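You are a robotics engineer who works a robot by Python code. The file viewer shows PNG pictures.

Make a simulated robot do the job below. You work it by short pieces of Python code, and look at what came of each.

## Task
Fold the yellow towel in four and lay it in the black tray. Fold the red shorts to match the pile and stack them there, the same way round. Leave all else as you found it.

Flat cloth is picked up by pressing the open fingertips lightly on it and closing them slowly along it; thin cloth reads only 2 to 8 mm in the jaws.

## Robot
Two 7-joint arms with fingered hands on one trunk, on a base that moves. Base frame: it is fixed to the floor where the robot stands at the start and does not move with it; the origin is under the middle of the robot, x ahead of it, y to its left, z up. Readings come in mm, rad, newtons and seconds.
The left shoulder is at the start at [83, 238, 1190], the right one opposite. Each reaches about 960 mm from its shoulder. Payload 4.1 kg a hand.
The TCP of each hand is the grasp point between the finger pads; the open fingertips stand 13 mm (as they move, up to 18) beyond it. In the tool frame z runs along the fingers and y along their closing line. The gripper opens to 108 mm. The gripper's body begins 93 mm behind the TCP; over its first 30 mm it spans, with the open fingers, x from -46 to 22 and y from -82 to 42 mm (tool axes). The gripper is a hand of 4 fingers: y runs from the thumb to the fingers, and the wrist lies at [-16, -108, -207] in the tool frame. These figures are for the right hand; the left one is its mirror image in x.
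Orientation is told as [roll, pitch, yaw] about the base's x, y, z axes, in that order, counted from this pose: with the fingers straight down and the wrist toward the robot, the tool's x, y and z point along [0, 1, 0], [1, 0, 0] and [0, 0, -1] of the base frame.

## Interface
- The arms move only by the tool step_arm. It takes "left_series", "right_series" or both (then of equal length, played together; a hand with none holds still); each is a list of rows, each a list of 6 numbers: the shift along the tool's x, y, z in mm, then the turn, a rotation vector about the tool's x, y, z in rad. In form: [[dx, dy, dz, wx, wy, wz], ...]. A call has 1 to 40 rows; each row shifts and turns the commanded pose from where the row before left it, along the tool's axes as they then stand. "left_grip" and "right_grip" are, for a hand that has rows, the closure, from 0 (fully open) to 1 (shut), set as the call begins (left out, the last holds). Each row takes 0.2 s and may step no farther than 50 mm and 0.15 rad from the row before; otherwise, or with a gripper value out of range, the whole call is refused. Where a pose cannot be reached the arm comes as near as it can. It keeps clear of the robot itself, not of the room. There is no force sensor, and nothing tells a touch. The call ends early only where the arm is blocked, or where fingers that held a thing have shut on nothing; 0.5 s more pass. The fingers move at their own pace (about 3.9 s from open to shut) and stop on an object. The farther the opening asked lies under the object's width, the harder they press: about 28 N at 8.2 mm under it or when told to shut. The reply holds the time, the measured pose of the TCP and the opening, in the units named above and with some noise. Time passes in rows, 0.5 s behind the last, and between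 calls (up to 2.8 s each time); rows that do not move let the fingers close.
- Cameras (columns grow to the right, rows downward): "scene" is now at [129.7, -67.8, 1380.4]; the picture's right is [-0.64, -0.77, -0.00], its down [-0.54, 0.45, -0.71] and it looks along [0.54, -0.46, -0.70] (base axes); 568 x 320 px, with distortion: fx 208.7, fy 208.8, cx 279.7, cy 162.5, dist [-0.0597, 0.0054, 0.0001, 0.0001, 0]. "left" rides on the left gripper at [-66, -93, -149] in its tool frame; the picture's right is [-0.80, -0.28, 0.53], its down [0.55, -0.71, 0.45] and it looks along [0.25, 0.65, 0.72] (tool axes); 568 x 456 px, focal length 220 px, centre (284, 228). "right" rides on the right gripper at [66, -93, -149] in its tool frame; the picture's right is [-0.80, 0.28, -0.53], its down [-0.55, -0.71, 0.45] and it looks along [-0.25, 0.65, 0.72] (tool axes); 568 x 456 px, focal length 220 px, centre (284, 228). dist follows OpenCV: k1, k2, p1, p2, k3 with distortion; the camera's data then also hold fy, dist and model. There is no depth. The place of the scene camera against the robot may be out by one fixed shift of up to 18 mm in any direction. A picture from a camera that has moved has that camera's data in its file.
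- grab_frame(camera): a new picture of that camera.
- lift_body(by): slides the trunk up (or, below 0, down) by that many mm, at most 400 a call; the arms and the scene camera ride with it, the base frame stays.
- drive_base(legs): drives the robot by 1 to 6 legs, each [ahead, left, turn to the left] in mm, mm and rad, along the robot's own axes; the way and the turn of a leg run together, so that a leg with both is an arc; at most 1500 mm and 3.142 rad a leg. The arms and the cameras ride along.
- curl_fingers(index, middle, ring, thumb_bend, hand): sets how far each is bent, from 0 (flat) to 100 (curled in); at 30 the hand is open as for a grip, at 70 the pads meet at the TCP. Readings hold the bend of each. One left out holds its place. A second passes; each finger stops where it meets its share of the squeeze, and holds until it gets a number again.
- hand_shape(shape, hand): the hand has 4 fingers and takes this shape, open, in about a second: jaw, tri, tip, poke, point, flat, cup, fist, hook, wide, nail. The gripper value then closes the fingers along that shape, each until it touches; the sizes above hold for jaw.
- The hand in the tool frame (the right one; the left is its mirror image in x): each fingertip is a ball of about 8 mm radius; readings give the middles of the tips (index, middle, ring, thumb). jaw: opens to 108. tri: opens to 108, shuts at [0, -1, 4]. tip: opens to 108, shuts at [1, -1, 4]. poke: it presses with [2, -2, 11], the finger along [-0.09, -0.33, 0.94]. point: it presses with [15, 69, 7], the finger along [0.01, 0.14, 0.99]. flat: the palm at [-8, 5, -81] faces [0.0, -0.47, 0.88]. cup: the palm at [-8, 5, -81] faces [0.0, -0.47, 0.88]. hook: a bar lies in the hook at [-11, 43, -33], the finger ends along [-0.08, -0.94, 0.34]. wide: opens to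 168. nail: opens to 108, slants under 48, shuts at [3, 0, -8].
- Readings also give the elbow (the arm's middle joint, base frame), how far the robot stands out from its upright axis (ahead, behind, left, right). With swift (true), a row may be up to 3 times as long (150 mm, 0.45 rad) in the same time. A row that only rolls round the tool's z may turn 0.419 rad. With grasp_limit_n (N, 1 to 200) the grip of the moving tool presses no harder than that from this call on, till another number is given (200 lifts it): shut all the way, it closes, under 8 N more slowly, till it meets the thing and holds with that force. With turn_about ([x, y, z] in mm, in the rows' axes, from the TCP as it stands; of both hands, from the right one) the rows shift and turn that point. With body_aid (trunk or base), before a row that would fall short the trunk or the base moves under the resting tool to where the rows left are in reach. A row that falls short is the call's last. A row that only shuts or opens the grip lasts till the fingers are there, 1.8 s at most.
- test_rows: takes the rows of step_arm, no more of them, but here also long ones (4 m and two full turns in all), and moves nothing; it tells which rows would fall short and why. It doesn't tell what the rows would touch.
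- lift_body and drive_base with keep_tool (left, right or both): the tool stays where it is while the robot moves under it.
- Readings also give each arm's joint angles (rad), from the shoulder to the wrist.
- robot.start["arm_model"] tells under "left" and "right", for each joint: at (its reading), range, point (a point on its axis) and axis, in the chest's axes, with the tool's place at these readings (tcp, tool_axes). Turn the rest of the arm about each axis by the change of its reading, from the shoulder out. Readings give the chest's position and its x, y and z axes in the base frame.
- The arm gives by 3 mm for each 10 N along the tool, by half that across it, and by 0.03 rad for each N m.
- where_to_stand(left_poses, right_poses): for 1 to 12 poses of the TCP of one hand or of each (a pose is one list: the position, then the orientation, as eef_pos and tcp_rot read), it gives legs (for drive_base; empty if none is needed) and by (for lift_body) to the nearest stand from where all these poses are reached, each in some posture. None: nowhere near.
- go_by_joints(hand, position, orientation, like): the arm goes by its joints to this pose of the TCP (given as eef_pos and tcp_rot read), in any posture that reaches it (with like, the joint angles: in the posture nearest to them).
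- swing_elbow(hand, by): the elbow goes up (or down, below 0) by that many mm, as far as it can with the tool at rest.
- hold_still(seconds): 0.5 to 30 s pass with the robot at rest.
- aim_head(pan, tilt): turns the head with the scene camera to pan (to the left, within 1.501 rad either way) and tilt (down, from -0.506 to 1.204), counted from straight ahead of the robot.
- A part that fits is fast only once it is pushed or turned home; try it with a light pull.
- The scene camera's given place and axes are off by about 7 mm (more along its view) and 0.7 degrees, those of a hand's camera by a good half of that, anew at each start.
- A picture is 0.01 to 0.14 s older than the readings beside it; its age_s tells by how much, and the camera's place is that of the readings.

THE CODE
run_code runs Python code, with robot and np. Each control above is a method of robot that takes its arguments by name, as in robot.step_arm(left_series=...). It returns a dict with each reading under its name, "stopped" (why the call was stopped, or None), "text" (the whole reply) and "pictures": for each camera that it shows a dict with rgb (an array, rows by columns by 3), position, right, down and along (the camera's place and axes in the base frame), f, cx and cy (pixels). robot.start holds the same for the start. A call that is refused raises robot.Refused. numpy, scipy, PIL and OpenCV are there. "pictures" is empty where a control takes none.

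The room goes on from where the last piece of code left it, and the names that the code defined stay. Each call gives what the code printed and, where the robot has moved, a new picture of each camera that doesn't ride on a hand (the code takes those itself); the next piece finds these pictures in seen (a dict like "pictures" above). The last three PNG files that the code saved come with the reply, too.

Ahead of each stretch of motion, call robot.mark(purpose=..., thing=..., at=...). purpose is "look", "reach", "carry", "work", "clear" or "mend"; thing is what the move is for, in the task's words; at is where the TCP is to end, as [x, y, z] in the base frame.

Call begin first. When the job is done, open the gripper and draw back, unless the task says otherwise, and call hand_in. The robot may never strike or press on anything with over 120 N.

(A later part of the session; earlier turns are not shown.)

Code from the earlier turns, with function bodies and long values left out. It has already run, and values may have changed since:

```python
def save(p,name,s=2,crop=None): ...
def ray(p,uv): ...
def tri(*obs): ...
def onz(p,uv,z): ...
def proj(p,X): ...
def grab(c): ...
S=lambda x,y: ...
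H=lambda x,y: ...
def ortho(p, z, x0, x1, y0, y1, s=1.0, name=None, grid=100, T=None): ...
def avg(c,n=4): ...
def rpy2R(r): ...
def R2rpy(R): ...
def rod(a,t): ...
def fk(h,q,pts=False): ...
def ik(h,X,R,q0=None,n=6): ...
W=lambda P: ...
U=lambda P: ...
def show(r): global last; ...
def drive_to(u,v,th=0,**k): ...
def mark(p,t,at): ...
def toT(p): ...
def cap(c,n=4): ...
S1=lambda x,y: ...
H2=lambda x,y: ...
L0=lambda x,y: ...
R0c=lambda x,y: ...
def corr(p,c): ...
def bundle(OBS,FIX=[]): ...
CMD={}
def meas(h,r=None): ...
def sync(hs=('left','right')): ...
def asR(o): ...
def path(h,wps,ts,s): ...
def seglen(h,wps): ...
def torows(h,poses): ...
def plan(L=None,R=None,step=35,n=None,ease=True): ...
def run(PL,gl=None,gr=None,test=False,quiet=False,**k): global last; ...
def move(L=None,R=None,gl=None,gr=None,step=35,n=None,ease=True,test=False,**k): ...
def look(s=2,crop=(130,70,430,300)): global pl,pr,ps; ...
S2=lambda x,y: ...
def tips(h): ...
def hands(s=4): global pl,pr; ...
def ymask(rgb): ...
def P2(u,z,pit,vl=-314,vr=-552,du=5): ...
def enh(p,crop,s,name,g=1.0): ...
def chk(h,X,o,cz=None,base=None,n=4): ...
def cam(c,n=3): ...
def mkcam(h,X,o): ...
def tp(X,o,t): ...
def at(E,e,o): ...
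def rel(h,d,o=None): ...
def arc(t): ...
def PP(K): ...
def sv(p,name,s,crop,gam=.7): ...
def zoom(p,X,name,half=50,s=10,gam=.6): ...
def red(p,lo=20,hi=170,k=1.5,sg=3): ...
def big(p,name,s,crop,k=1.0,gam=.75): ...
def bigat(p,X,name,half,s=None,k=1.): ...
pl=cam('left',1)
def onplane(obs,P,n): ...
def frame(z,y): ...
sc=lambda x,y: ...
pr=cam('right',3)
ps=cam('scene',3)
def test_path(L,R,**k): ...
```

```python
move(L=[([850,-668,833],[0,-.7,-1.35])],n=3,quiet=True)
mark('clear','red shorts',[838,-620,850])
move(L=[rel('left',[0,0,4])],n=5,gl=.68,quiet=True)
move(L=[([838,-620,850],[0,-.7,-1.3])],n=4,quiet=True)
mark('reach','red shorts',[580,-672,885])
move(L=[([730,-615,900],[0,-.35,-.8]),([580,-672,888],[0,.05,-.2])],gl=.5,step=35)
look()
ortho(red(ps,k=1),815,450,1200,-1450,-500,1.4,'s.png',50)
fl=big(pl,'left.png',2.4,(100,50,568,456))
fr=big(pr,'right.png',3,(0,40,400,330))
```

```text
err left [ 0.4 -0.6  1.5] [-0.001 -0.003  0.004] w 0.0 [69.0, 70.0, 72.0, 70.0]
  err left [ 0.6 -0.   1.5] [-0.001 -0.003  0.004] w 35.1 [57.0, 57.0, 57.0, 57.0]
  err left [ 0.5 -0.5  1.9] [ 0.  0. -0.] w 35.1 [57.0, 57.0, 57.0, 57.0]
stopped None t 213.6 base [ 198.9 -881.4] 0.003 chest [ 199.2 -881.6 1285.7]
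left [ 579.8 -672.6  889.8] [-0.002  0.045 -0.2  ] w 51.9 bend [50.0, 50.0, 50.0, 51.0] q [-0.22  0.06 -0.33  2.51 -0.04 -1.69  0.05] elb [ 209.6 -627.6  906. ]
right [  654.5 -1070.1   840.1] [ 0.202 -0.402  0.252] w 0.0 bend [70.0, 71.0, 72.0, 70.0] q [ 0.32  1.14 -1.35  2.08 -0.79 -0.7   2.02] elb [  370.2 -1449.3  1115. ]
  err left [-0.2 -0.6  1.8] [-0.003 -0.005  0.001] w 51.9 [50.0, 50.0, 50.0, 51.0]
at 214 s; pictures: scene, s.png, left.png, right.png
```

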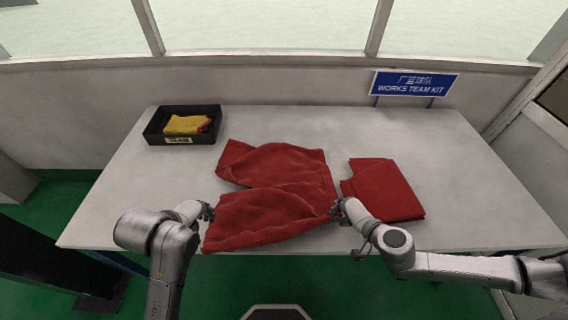

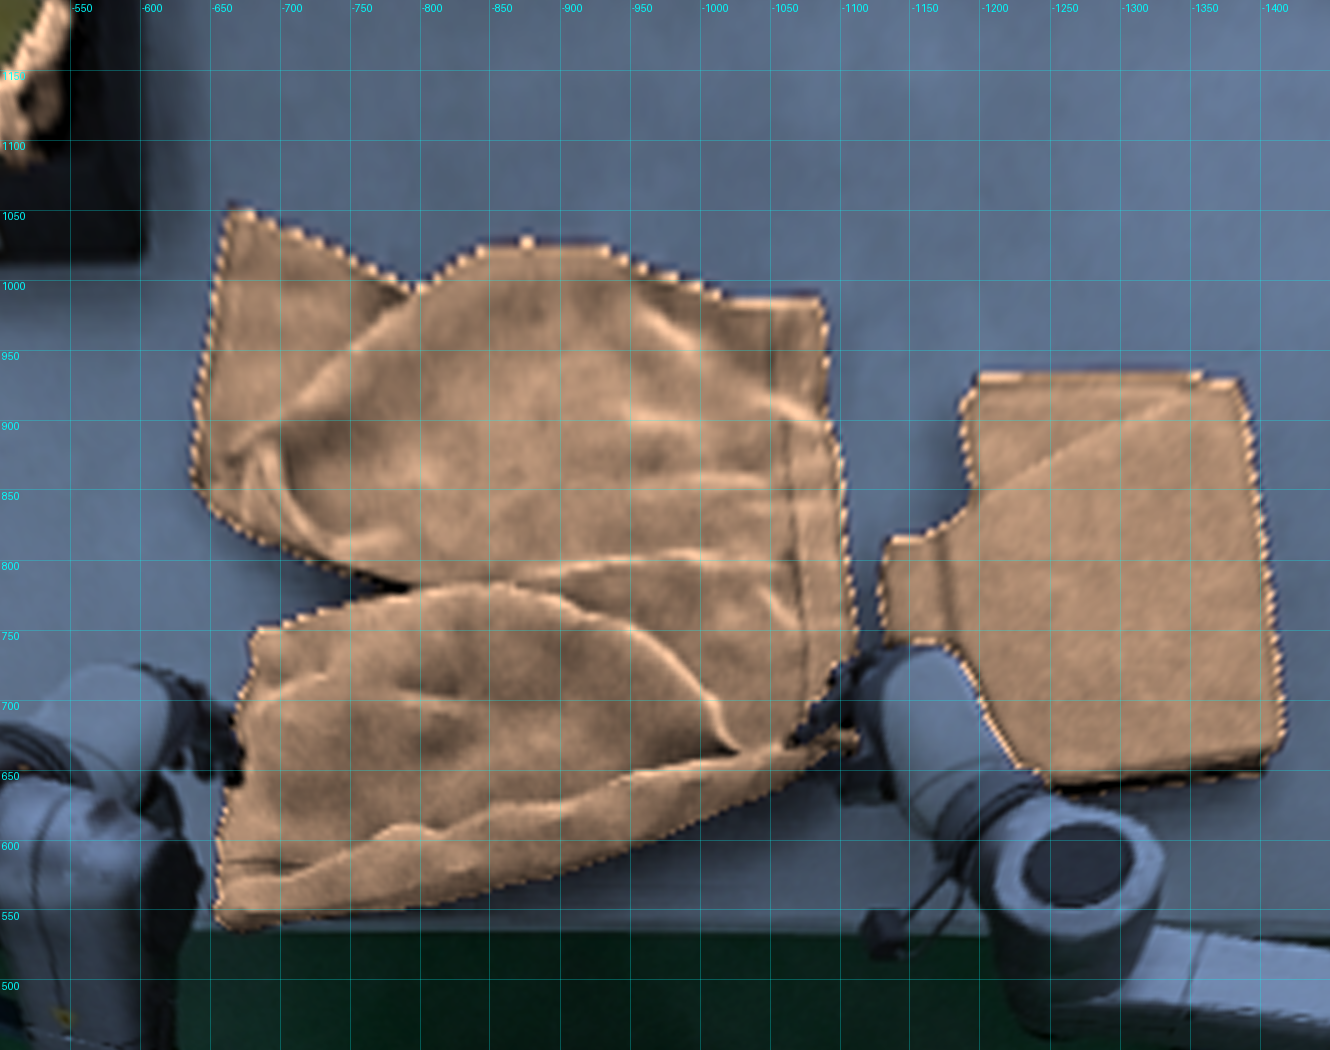

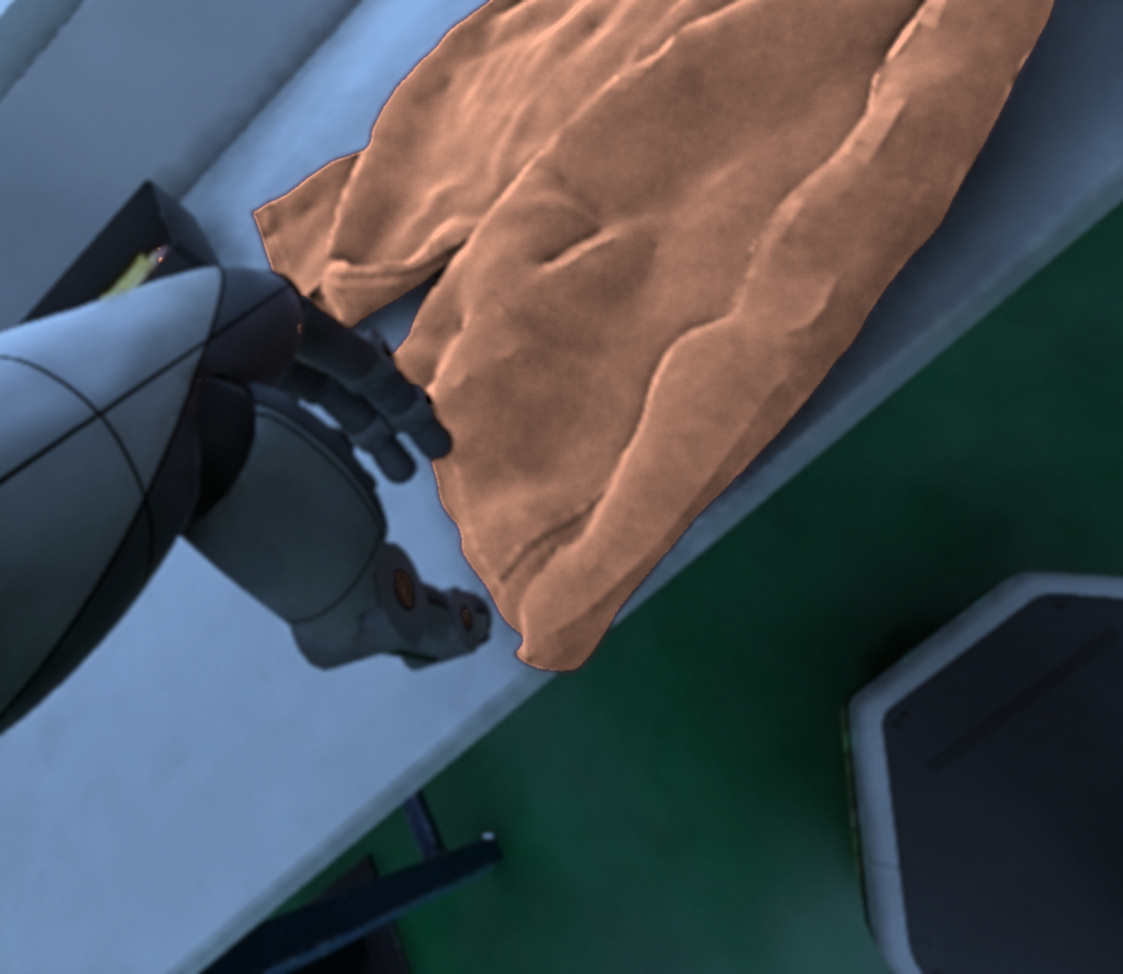

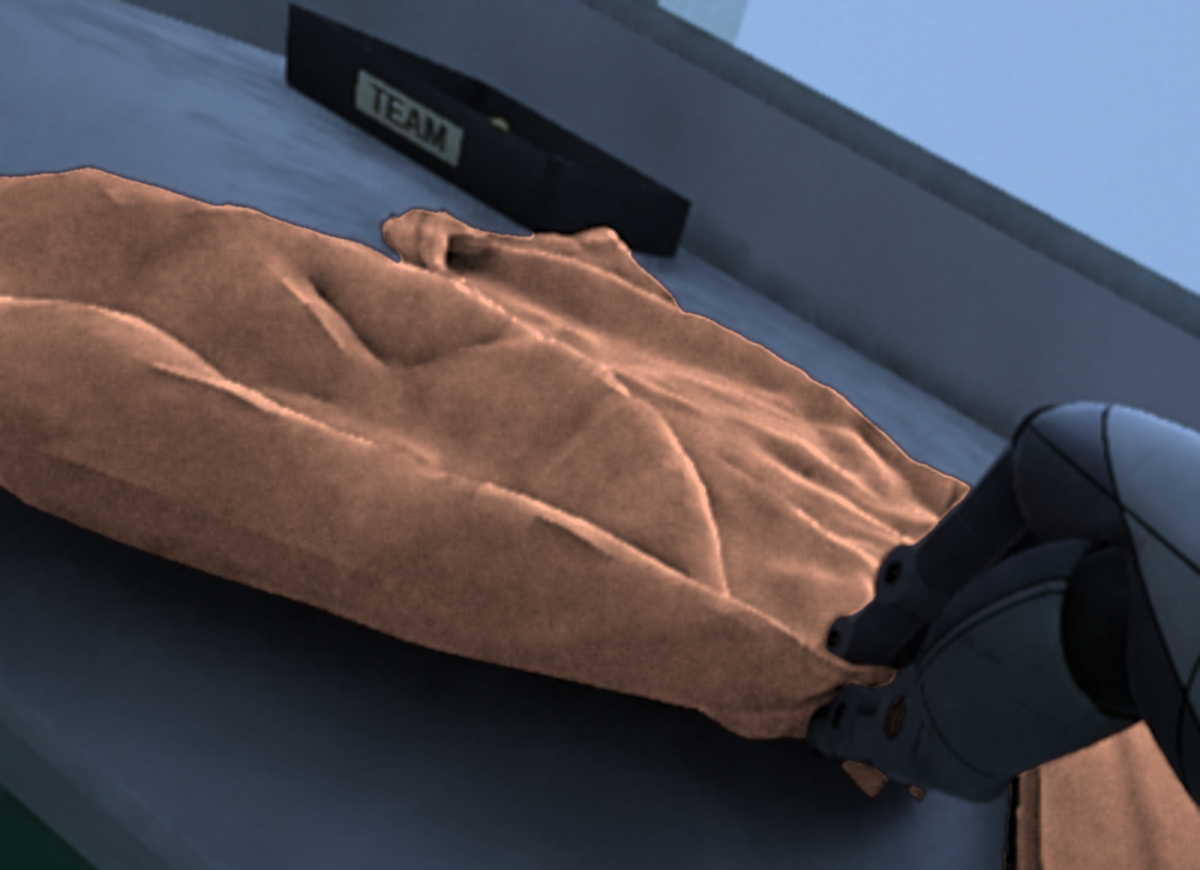

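```python
fs=big(ps,'s.png',14,(185,210,265,270))
for z in (800,810,820,830):
    print(z,[onz(*fl(*a),z) for a in [(518,655),(575,668),(620,612),(525,600),(575,545),(500,580),(460,530),(680,545)]])
print([onz(*fl(*a),800) for a in [(400,775),(500,690),(700,530),(800,450)]])
print([onz(*fl(*a),780) for a in [(400,797),(500,716),(700,555),(800,472)]])
print([ (j['range']) for j in robot.start['arm_model']['left']['joints']] if 'joints' in robot.start['arm_model']['left'] else robot.start['arm_model']['left'].keys())
sv(pl,'left.png',8,(250,230,420,380),.7)
```

```text
800 [array([ 554.5, -646.6,  800. ]), array([ 535. , -664.9,  800. ]), array([ 540.5, -695.1,  800. ]), array([ 571.5, -664. ,  800. ]), array([ 575.6, -698.9,  800. ]), array([ 587.2, -659.4,  800. ]), array([ 623.6, -656.6,  800. ]), array([ 545.4, -733.1,  800. ])]
810 [array([ 551.3, -649.7,  810. ]), array([ 532.6, -667.2,  810. ]), array([ 537.9, -696.2,  810. ]), array([ 567.6, -666.3,  810. ]), array([ 571.5, -699.8,  810. ]), array([ 582.7, -661.9,  810. ]), array([ 617.5, -659.3,  810. ]), array([ 542.6, -732.6,  810. ])]
820 [array([ 548. , -652.7,  820. ]), array([ 530.2, -669.5,  820. ]), array([ 535.2, -697.2,  820. ]), array([ 563.6, -668.7,  820. ]), array([ 567.4, -700.7,  820. ]), array([ 578.1, -664.4,  820. ]), array([ 611.4, -661.9,  820. ]), array([ 539.7, -732.1,  820. ])]
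830 [array([ 544.8, -655.8,  830. ]), array([ 527.8, -671.8,  830. ]), array([ 532.6, -698.3,  830. ]), array([ 559.7, -671. ,  830. ]), array([ 563.3, -701.6,  830. ]), array([ 573.5, -667. ,  830. ]), array([ 605.4, -664.6,  830. ]), array([ 536.9, -731.6,  830. ])]
[array([ 548.1, -567.3,  800. ]), array([ 548. , -630.7,  800. ]), array([ 544.8, -743.4,  800. ]), array([ 543.4, -794.6,  800. ])]
[array([ 546.1, -550. ,  780. ]), array([ 544.9, -616.6,  780. ]), array([ 542.4, -737.2,  780. ]), array([ 542. , -792.9,  780. ])]
dict_keys(['at', 'range', 'point', 'axis', 'slides', 'tcp', 'tool_axes'])
at 214 s; pictures: s.png, left.png
```

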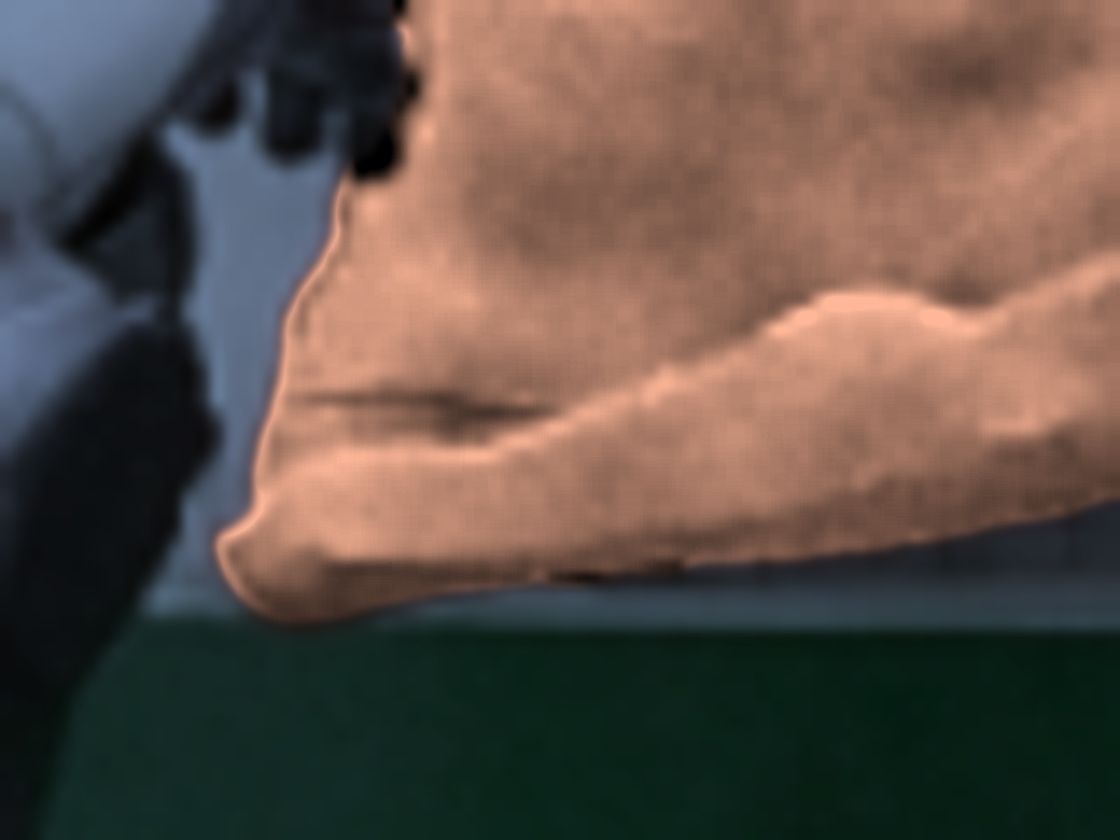

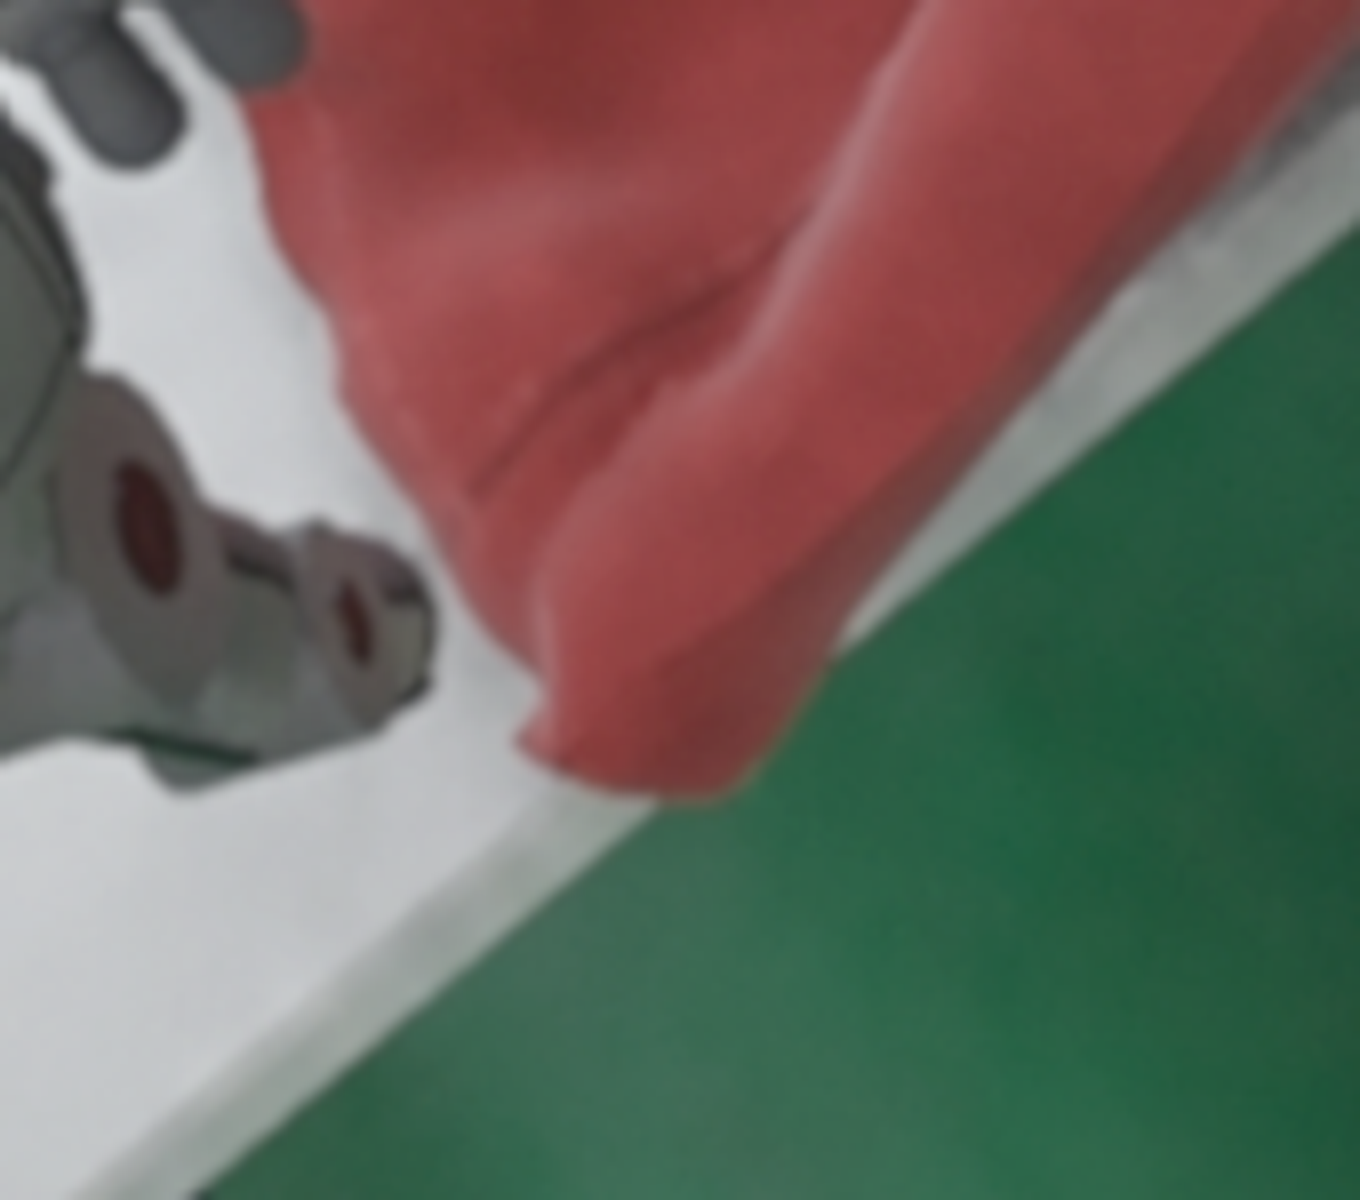

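```python
print(tri(fl(518,655),fs(218,545)), tri(fl(500,580),fs(295,398)), tri(fl(578,543),fs(490,455)), tri(fl(575,668),fs(300,625)))
print(robot.start['arm_model']['left']['range'])
f2=big(ps,'s.png',8,(190,125,350,260))
print(tri(fl(253,213),fr(610,228),(ps,(230.7,138.3))))
print(tri(fr(968,487),(ps,(323.3,149.3))))
print(tips('right'))
sv(pr,'right.png',8,(220,220,370,340),.5)
```

```text
(array([ 549. , -652.4,  818.9]), [0.6, 0.6]) (array([ 585.6, -659.9,  807.5]), [2.0, 2.0]) (array([ 583.7, -698.9,  780.9]), [0.5, 0.5]) (array([ 539.3, -663.8,  790.8]), [2.3, 2.3])
[[-1.15192, 2.96706], [-0.40143, 2.56563], [-2.56563, 2.56563], [0.03491, 2.51327], [-2.86234, 2.86234], [-2.00713, 2.00713], [-3.00197, 3.00197]]
(array([1020.2, -673.7,  841. ]), [4.5, 4.1, 7.4])
(array([  953.4, -1067.2,   837. ]), [17.0, 17.0])
[[  653.8 -1059.2   839.4]
 [  661.3 -1076.5   834.4]
 [  663.6 -1094.8   834.5]
 [  646.9 -1070.3   832.8]]
at 214 s; pictures: s.png, right.png
```

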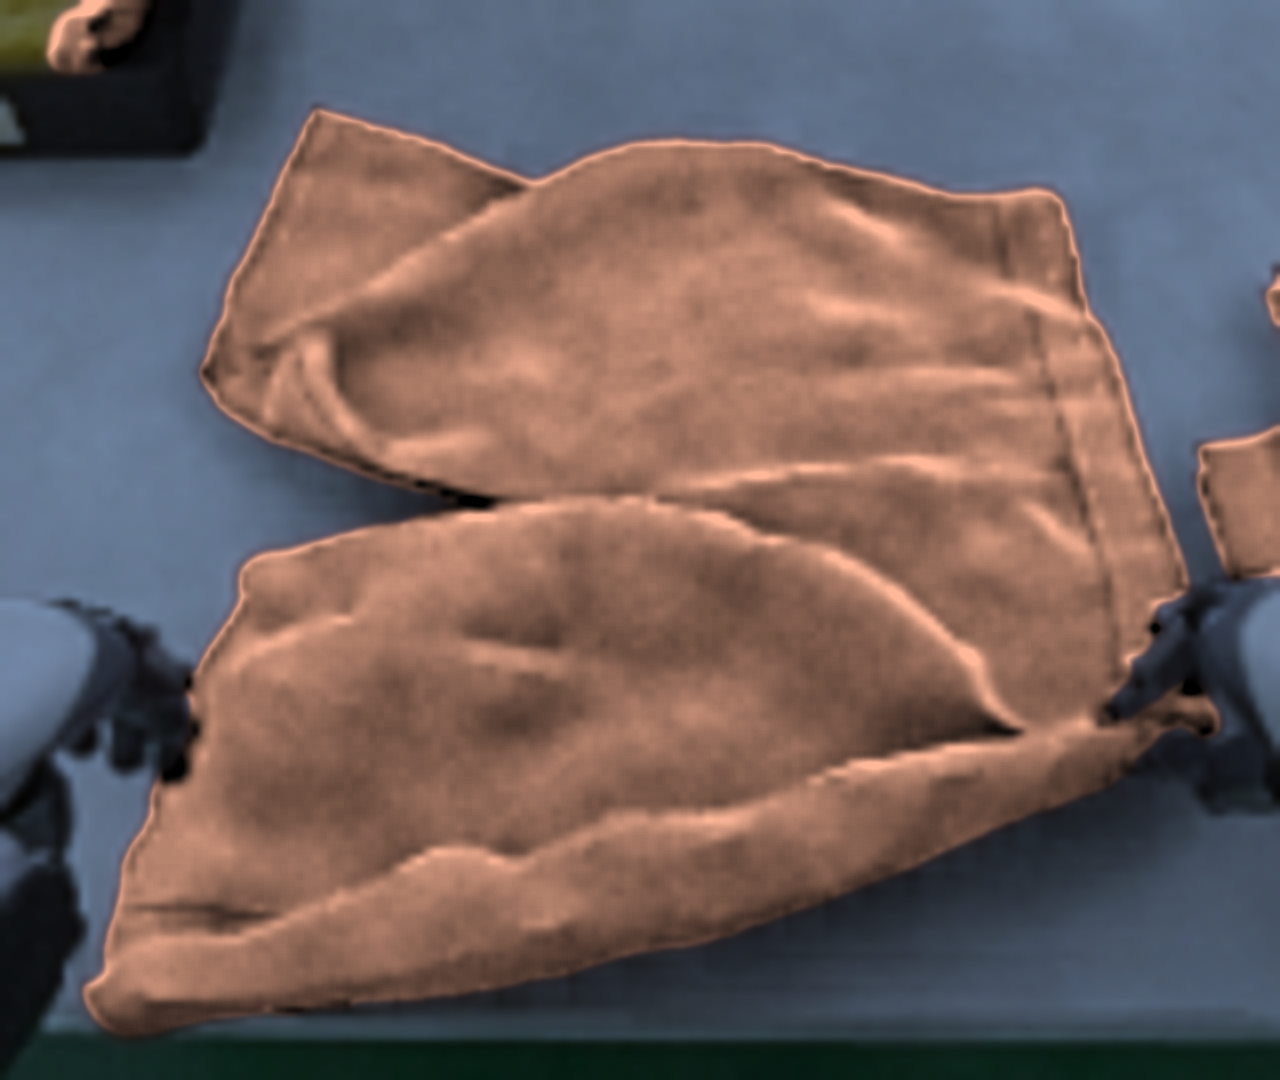

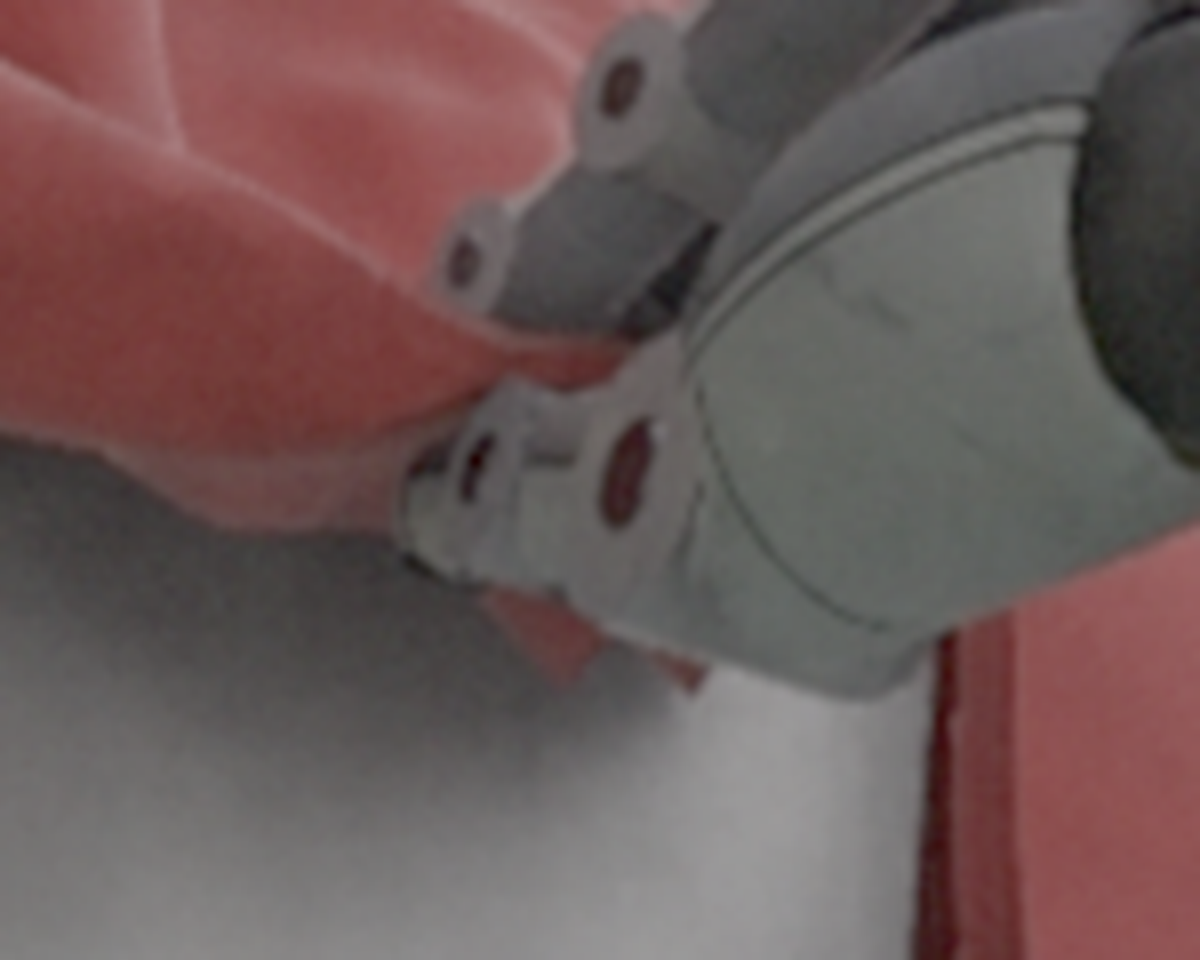

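```python
print('H-',tri(fl(253,213),fr(610,228),f2(317,110)))
print('W-',tri(fr(968,487),f2(1060,190)))
print('I-',onz(*f2(203,375),815),'I+',onz(*f2(243,562),812),'waist c',onz(*f2(1145,470),810),'crotch',onz(*f2(600,498),815))
print('kink',tri(fl(362,152),fr(680,307),f2(537,182)))
test_path([([558,-676,816],[0,.05,-.05]),([580,-680,880],[0,.05,-.05]),([680,-684,990],[0,0,0]),([800,-688,1030],[0,-.05,0]),([930,-690,980],[0,-.1,0]),([1040,-692,860],[0,-.1,0])],
          [(CMD['right'][0],None),([660,-1070,875],[.15,-.3,.2]),([720,-1070,935],[.1,-.2,.15]),([800,-1068,955],[0,-.1,.1]),([895,-1064,925],[0,0,.1]),([962,-1060,845],[0,.1,.1])])
```

```text
H- (array([1019.4, -672.1,  840.8]), [3.3, 2.6, 4.1])
W- (array([  959.5, -1066. ,   834.7]), [16.0, 16.0])
I- [ 855.9 -638.5  815. ] I+ [ 748.3 -677.7  812. ] waist c [  802.7 -1105.1   810. ] crotch [ 782.7 -841.7  815. ]
kink (array([ 976.7, -788.9,  825. ]), [6.7, 6.2, 11.4])
every row is in reach
left fingertips at the last pose, as now bent (base frame): [[995.0, -810.0, 861.0], [997.0, -791.0, 861.0], [1000.0, -773.0, 866.0], [928.0, -791.0, 855.0]]
right fingertips at the last pose, as now bent (base frame): [[848.0, -1144.0, 841.0], [847.0, -1163.0, 840.0], [846.0, -1181.0, 844.0], [837.0, -1153.0, 842.0]]
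at 214 s; pictures: scene
```

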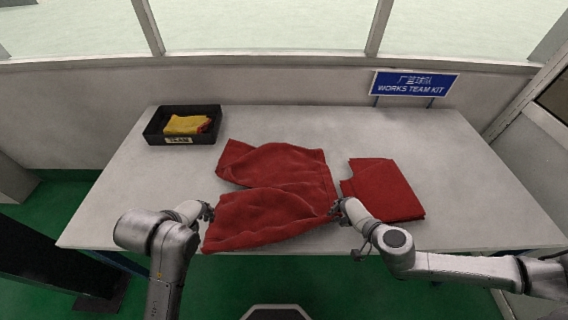

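```python
mark('reach','red shorts',[556,-678,815])
move(L=[([560,-677,850],[0,.02,-.1]),([556,-678,815],[0,0,-.05])],step=18)
move(L=[rel('left',[2,0,0])],n=10,ease=False,gl=1,quiet=True)
mark('work','red shorts',[1035,-685,850])
move(L=[([578,-678,885],[0,0,-.05])],R=[([662,-1070,872],[.15,-.3,.2])],step=22)
look()
fl=big(pl,'left.png',2.4,(100,50,568,456))
fr=big(pr,'right.png',3,(0,40,400,330))
```

```text
stopped None t 216.3 base [ 198.9 -881.4] 0.003 chest [ 198.8 -882.  1286.2]
left [ 556.4 -678.9  815.6] [ 0.004  0.002 -0.05 ] w 51.9 bend [50.0, 50.0, 50.0, 51.0] q [-0.4   0.24 -0.52  2.36 -0.23 -1.31  0.4 ] elb [ 135.4 -572.   931. ]
right [  654.4 -1070.5   839.9] [ 0.204 -0.402  0.253] w 0.0 bend [70.0, 71.0, 72.0, 70.0] q [ 0.32  1.14 -1.35  2.07 -0.8  -0.7   2.02] elb [  370.2 -1449.3  1115. ]
  err left [ 0.4 -0.9  0.6] [ 0.004  0.002 -0.001] w 51.9 [50.0, 50.0, 50.0, 51.0]
  err left [ 0.  -0.8  2. ] [ 0.004  0.002 -0.001] w 0.0 [70.0, 70.0, 72.0, 70.0]
stopped None t 223.7 base [ 198.9 -881.4] 0.003 chest [ 199.4 -881.9 1285. ]
left [ 578.3 -678.3  885.9] [ 0.004  0.002 -0.05 ] w 0.0 bend [70.0, 70.0, 72.0, 70.0] q [-0.24  0.22 -0.5   2.5  -0.18 -1.6   0.38] elb [ 196.9 -573.6  913. ]
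right [  661.8 -1069.3   871.7] [ 0.148 -0.3    0.204] w 0.0 bend [70.0, 71.0, 72.0, 70.0] q [ 0.48  1.16 -1.45  2.25 -0.48 -0.92  1.83] elb [  406.3 -1448.5  1138. ]
  err left [ 0.3 -0.3  0.9] [ 0.004  0.002 -0.001] w 0.0 [70.0, 70.0, 72.0, 70.0]
  err right [-0.2  0.7 -0.3] [-0.002 -0.     0.003] w 0.0 [70.0, 71.0, 72.0, 70.0]
at 224 s; pictures: scene, s.png, left.png, right.png
```

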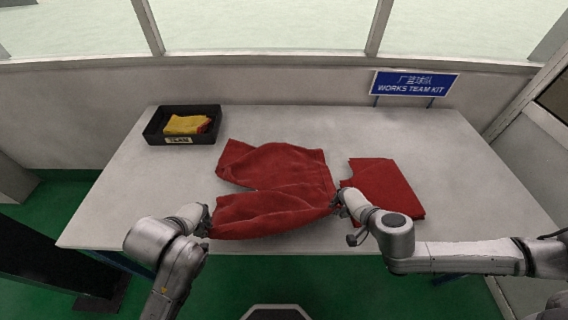

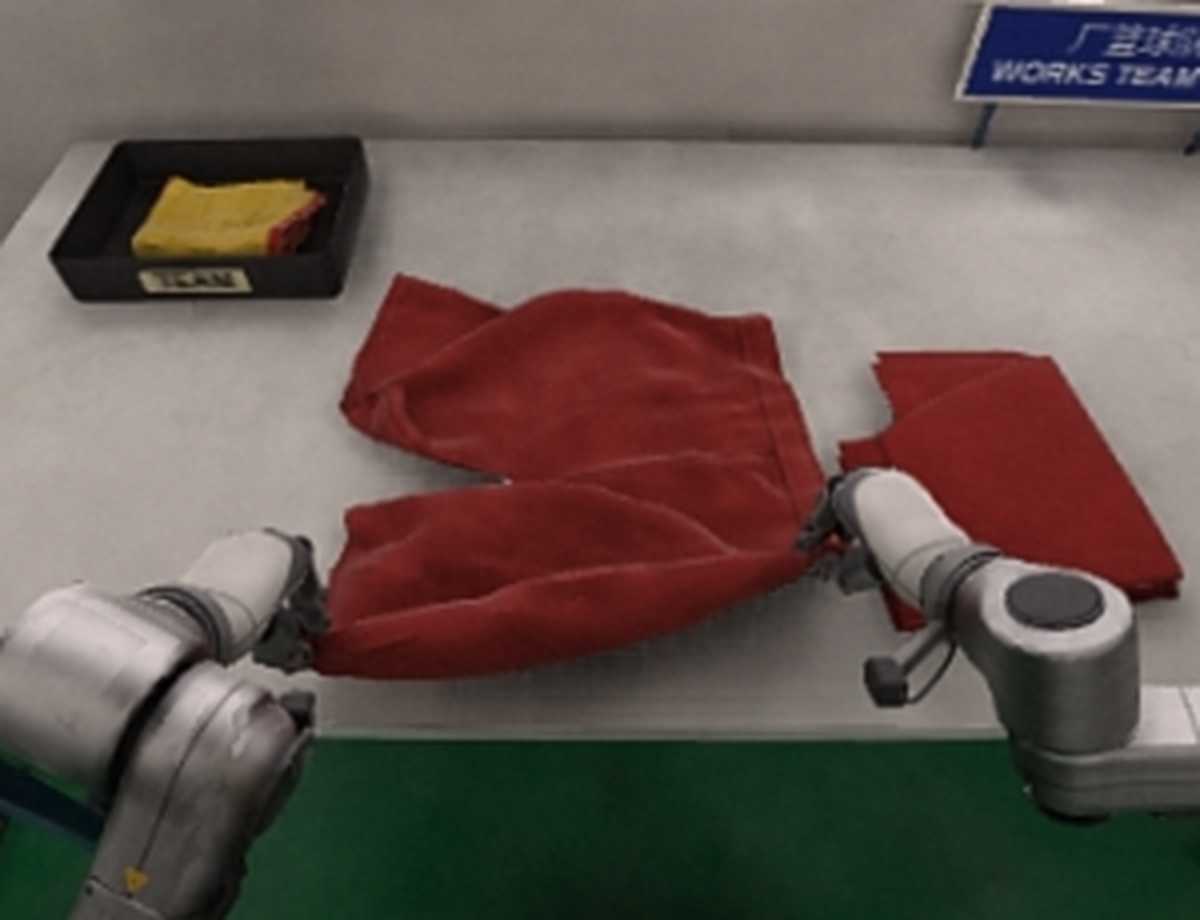

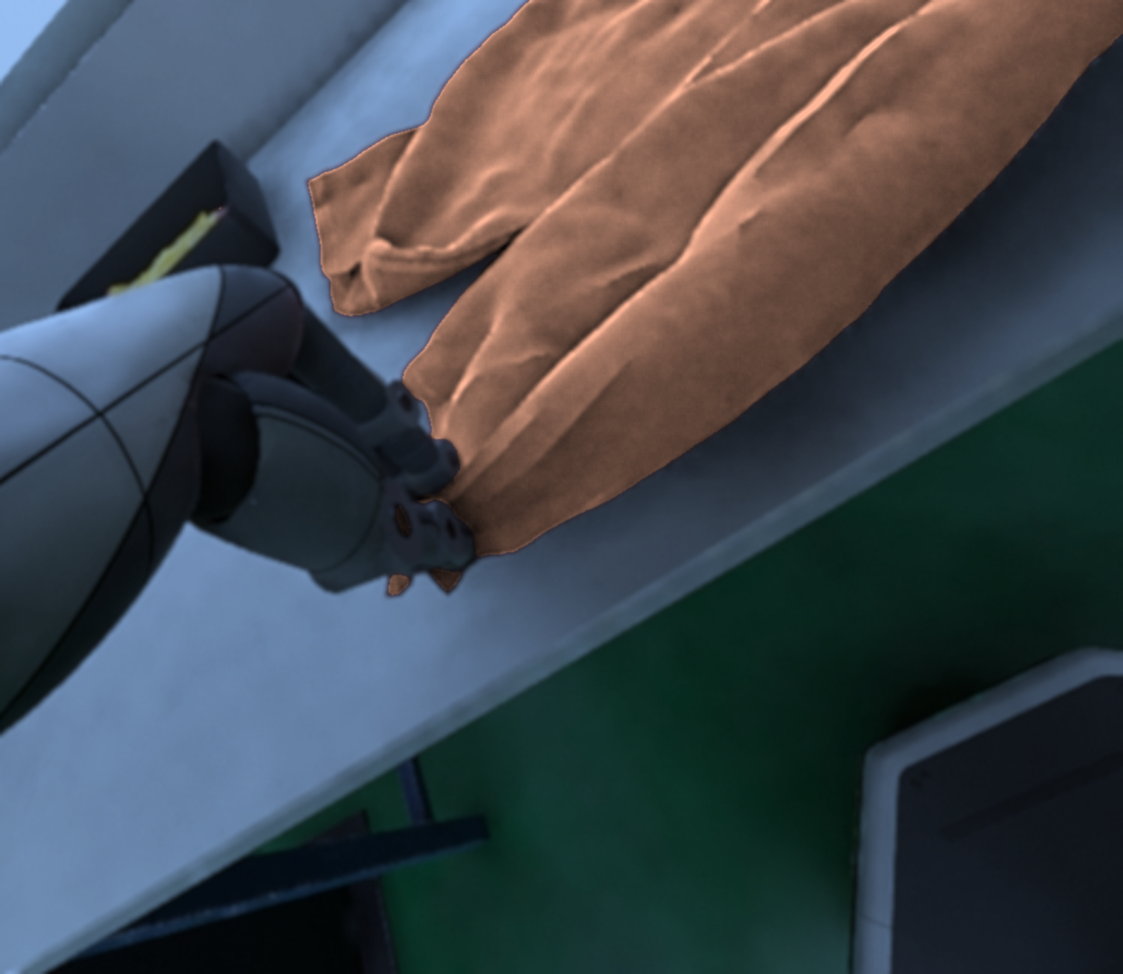

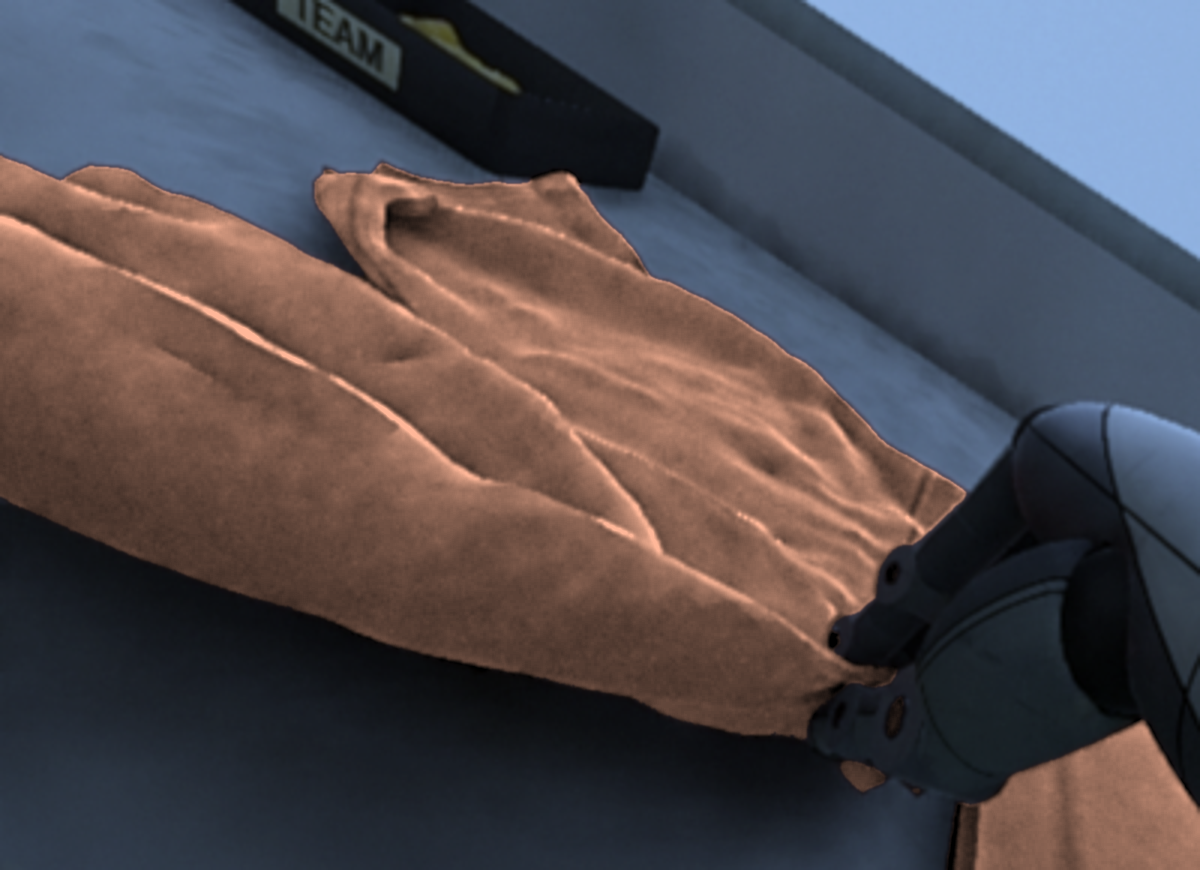

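```python
move(L=[([615,-672,975],[0,.05,-.05]),([690,-668,1035],[0,.05,-.05]),([780,-666,1056],[0,.05,-.05]),([880,-668,1035],[0,.05,-.05]),([965,-672,970],[0,0,-.05])],
     R=[([695,-1068,915],[.12,-.2,.2]),([745,-1066,948],[.1,-.1,.15]),([800,-1063,960],[.08,0,.1]),([862,-1060,950],[.05,.1,.1]),([915,-1056,915],[0,.2,.1])],step=32)
look()
ortho(red(ps,k=1),815,500,1250,-1450,-500,1.4,'s.png',50)
fl=big(pl,'left.png',2.4,(100,0,568,456))
fr=big(pr,'right.png',2.4,(0,0,468,456))
```

```text
stopped None t 224.8 base [ 198.9 -881.3] 0.003 chest [ 199.2 -881.4 1285.2]
left [ 581.9 -676.6  902.9] [ 0.005  0.003 -0.05 ] w 0.0 bend [70.0, 70.0, 72.0, 70.0] q [-0.24 -0.13 -0.32  2.52 -0.25 -1.67 -0.01] elb [ 207.4 -702.2  911. ]
right [  671.1 -1068.1   887.3] [ 0.141 -0.265  0.198] w 0.0 bend [70.0, 71.0, 72.0, 70.0] q [ 0.54  1.18 -1.46  2.29 -0.36 -0.95  1.78] elb [  421.3 -1447.9  1151. ]
  err left [-383.1   -4.6  -67.1] [ 0.005  0.003 -0.001] w 0.0 [70.0, 70.0, 72.0, 70.0]
  err right [-243.9  -12.1  -27.7] [ 0.21  -0.438  0.101] w 0.0 [70.0, 71.0, 72.0, 70.0]
at 225 s; pictures: scene, s.png, left.png, right.png
```

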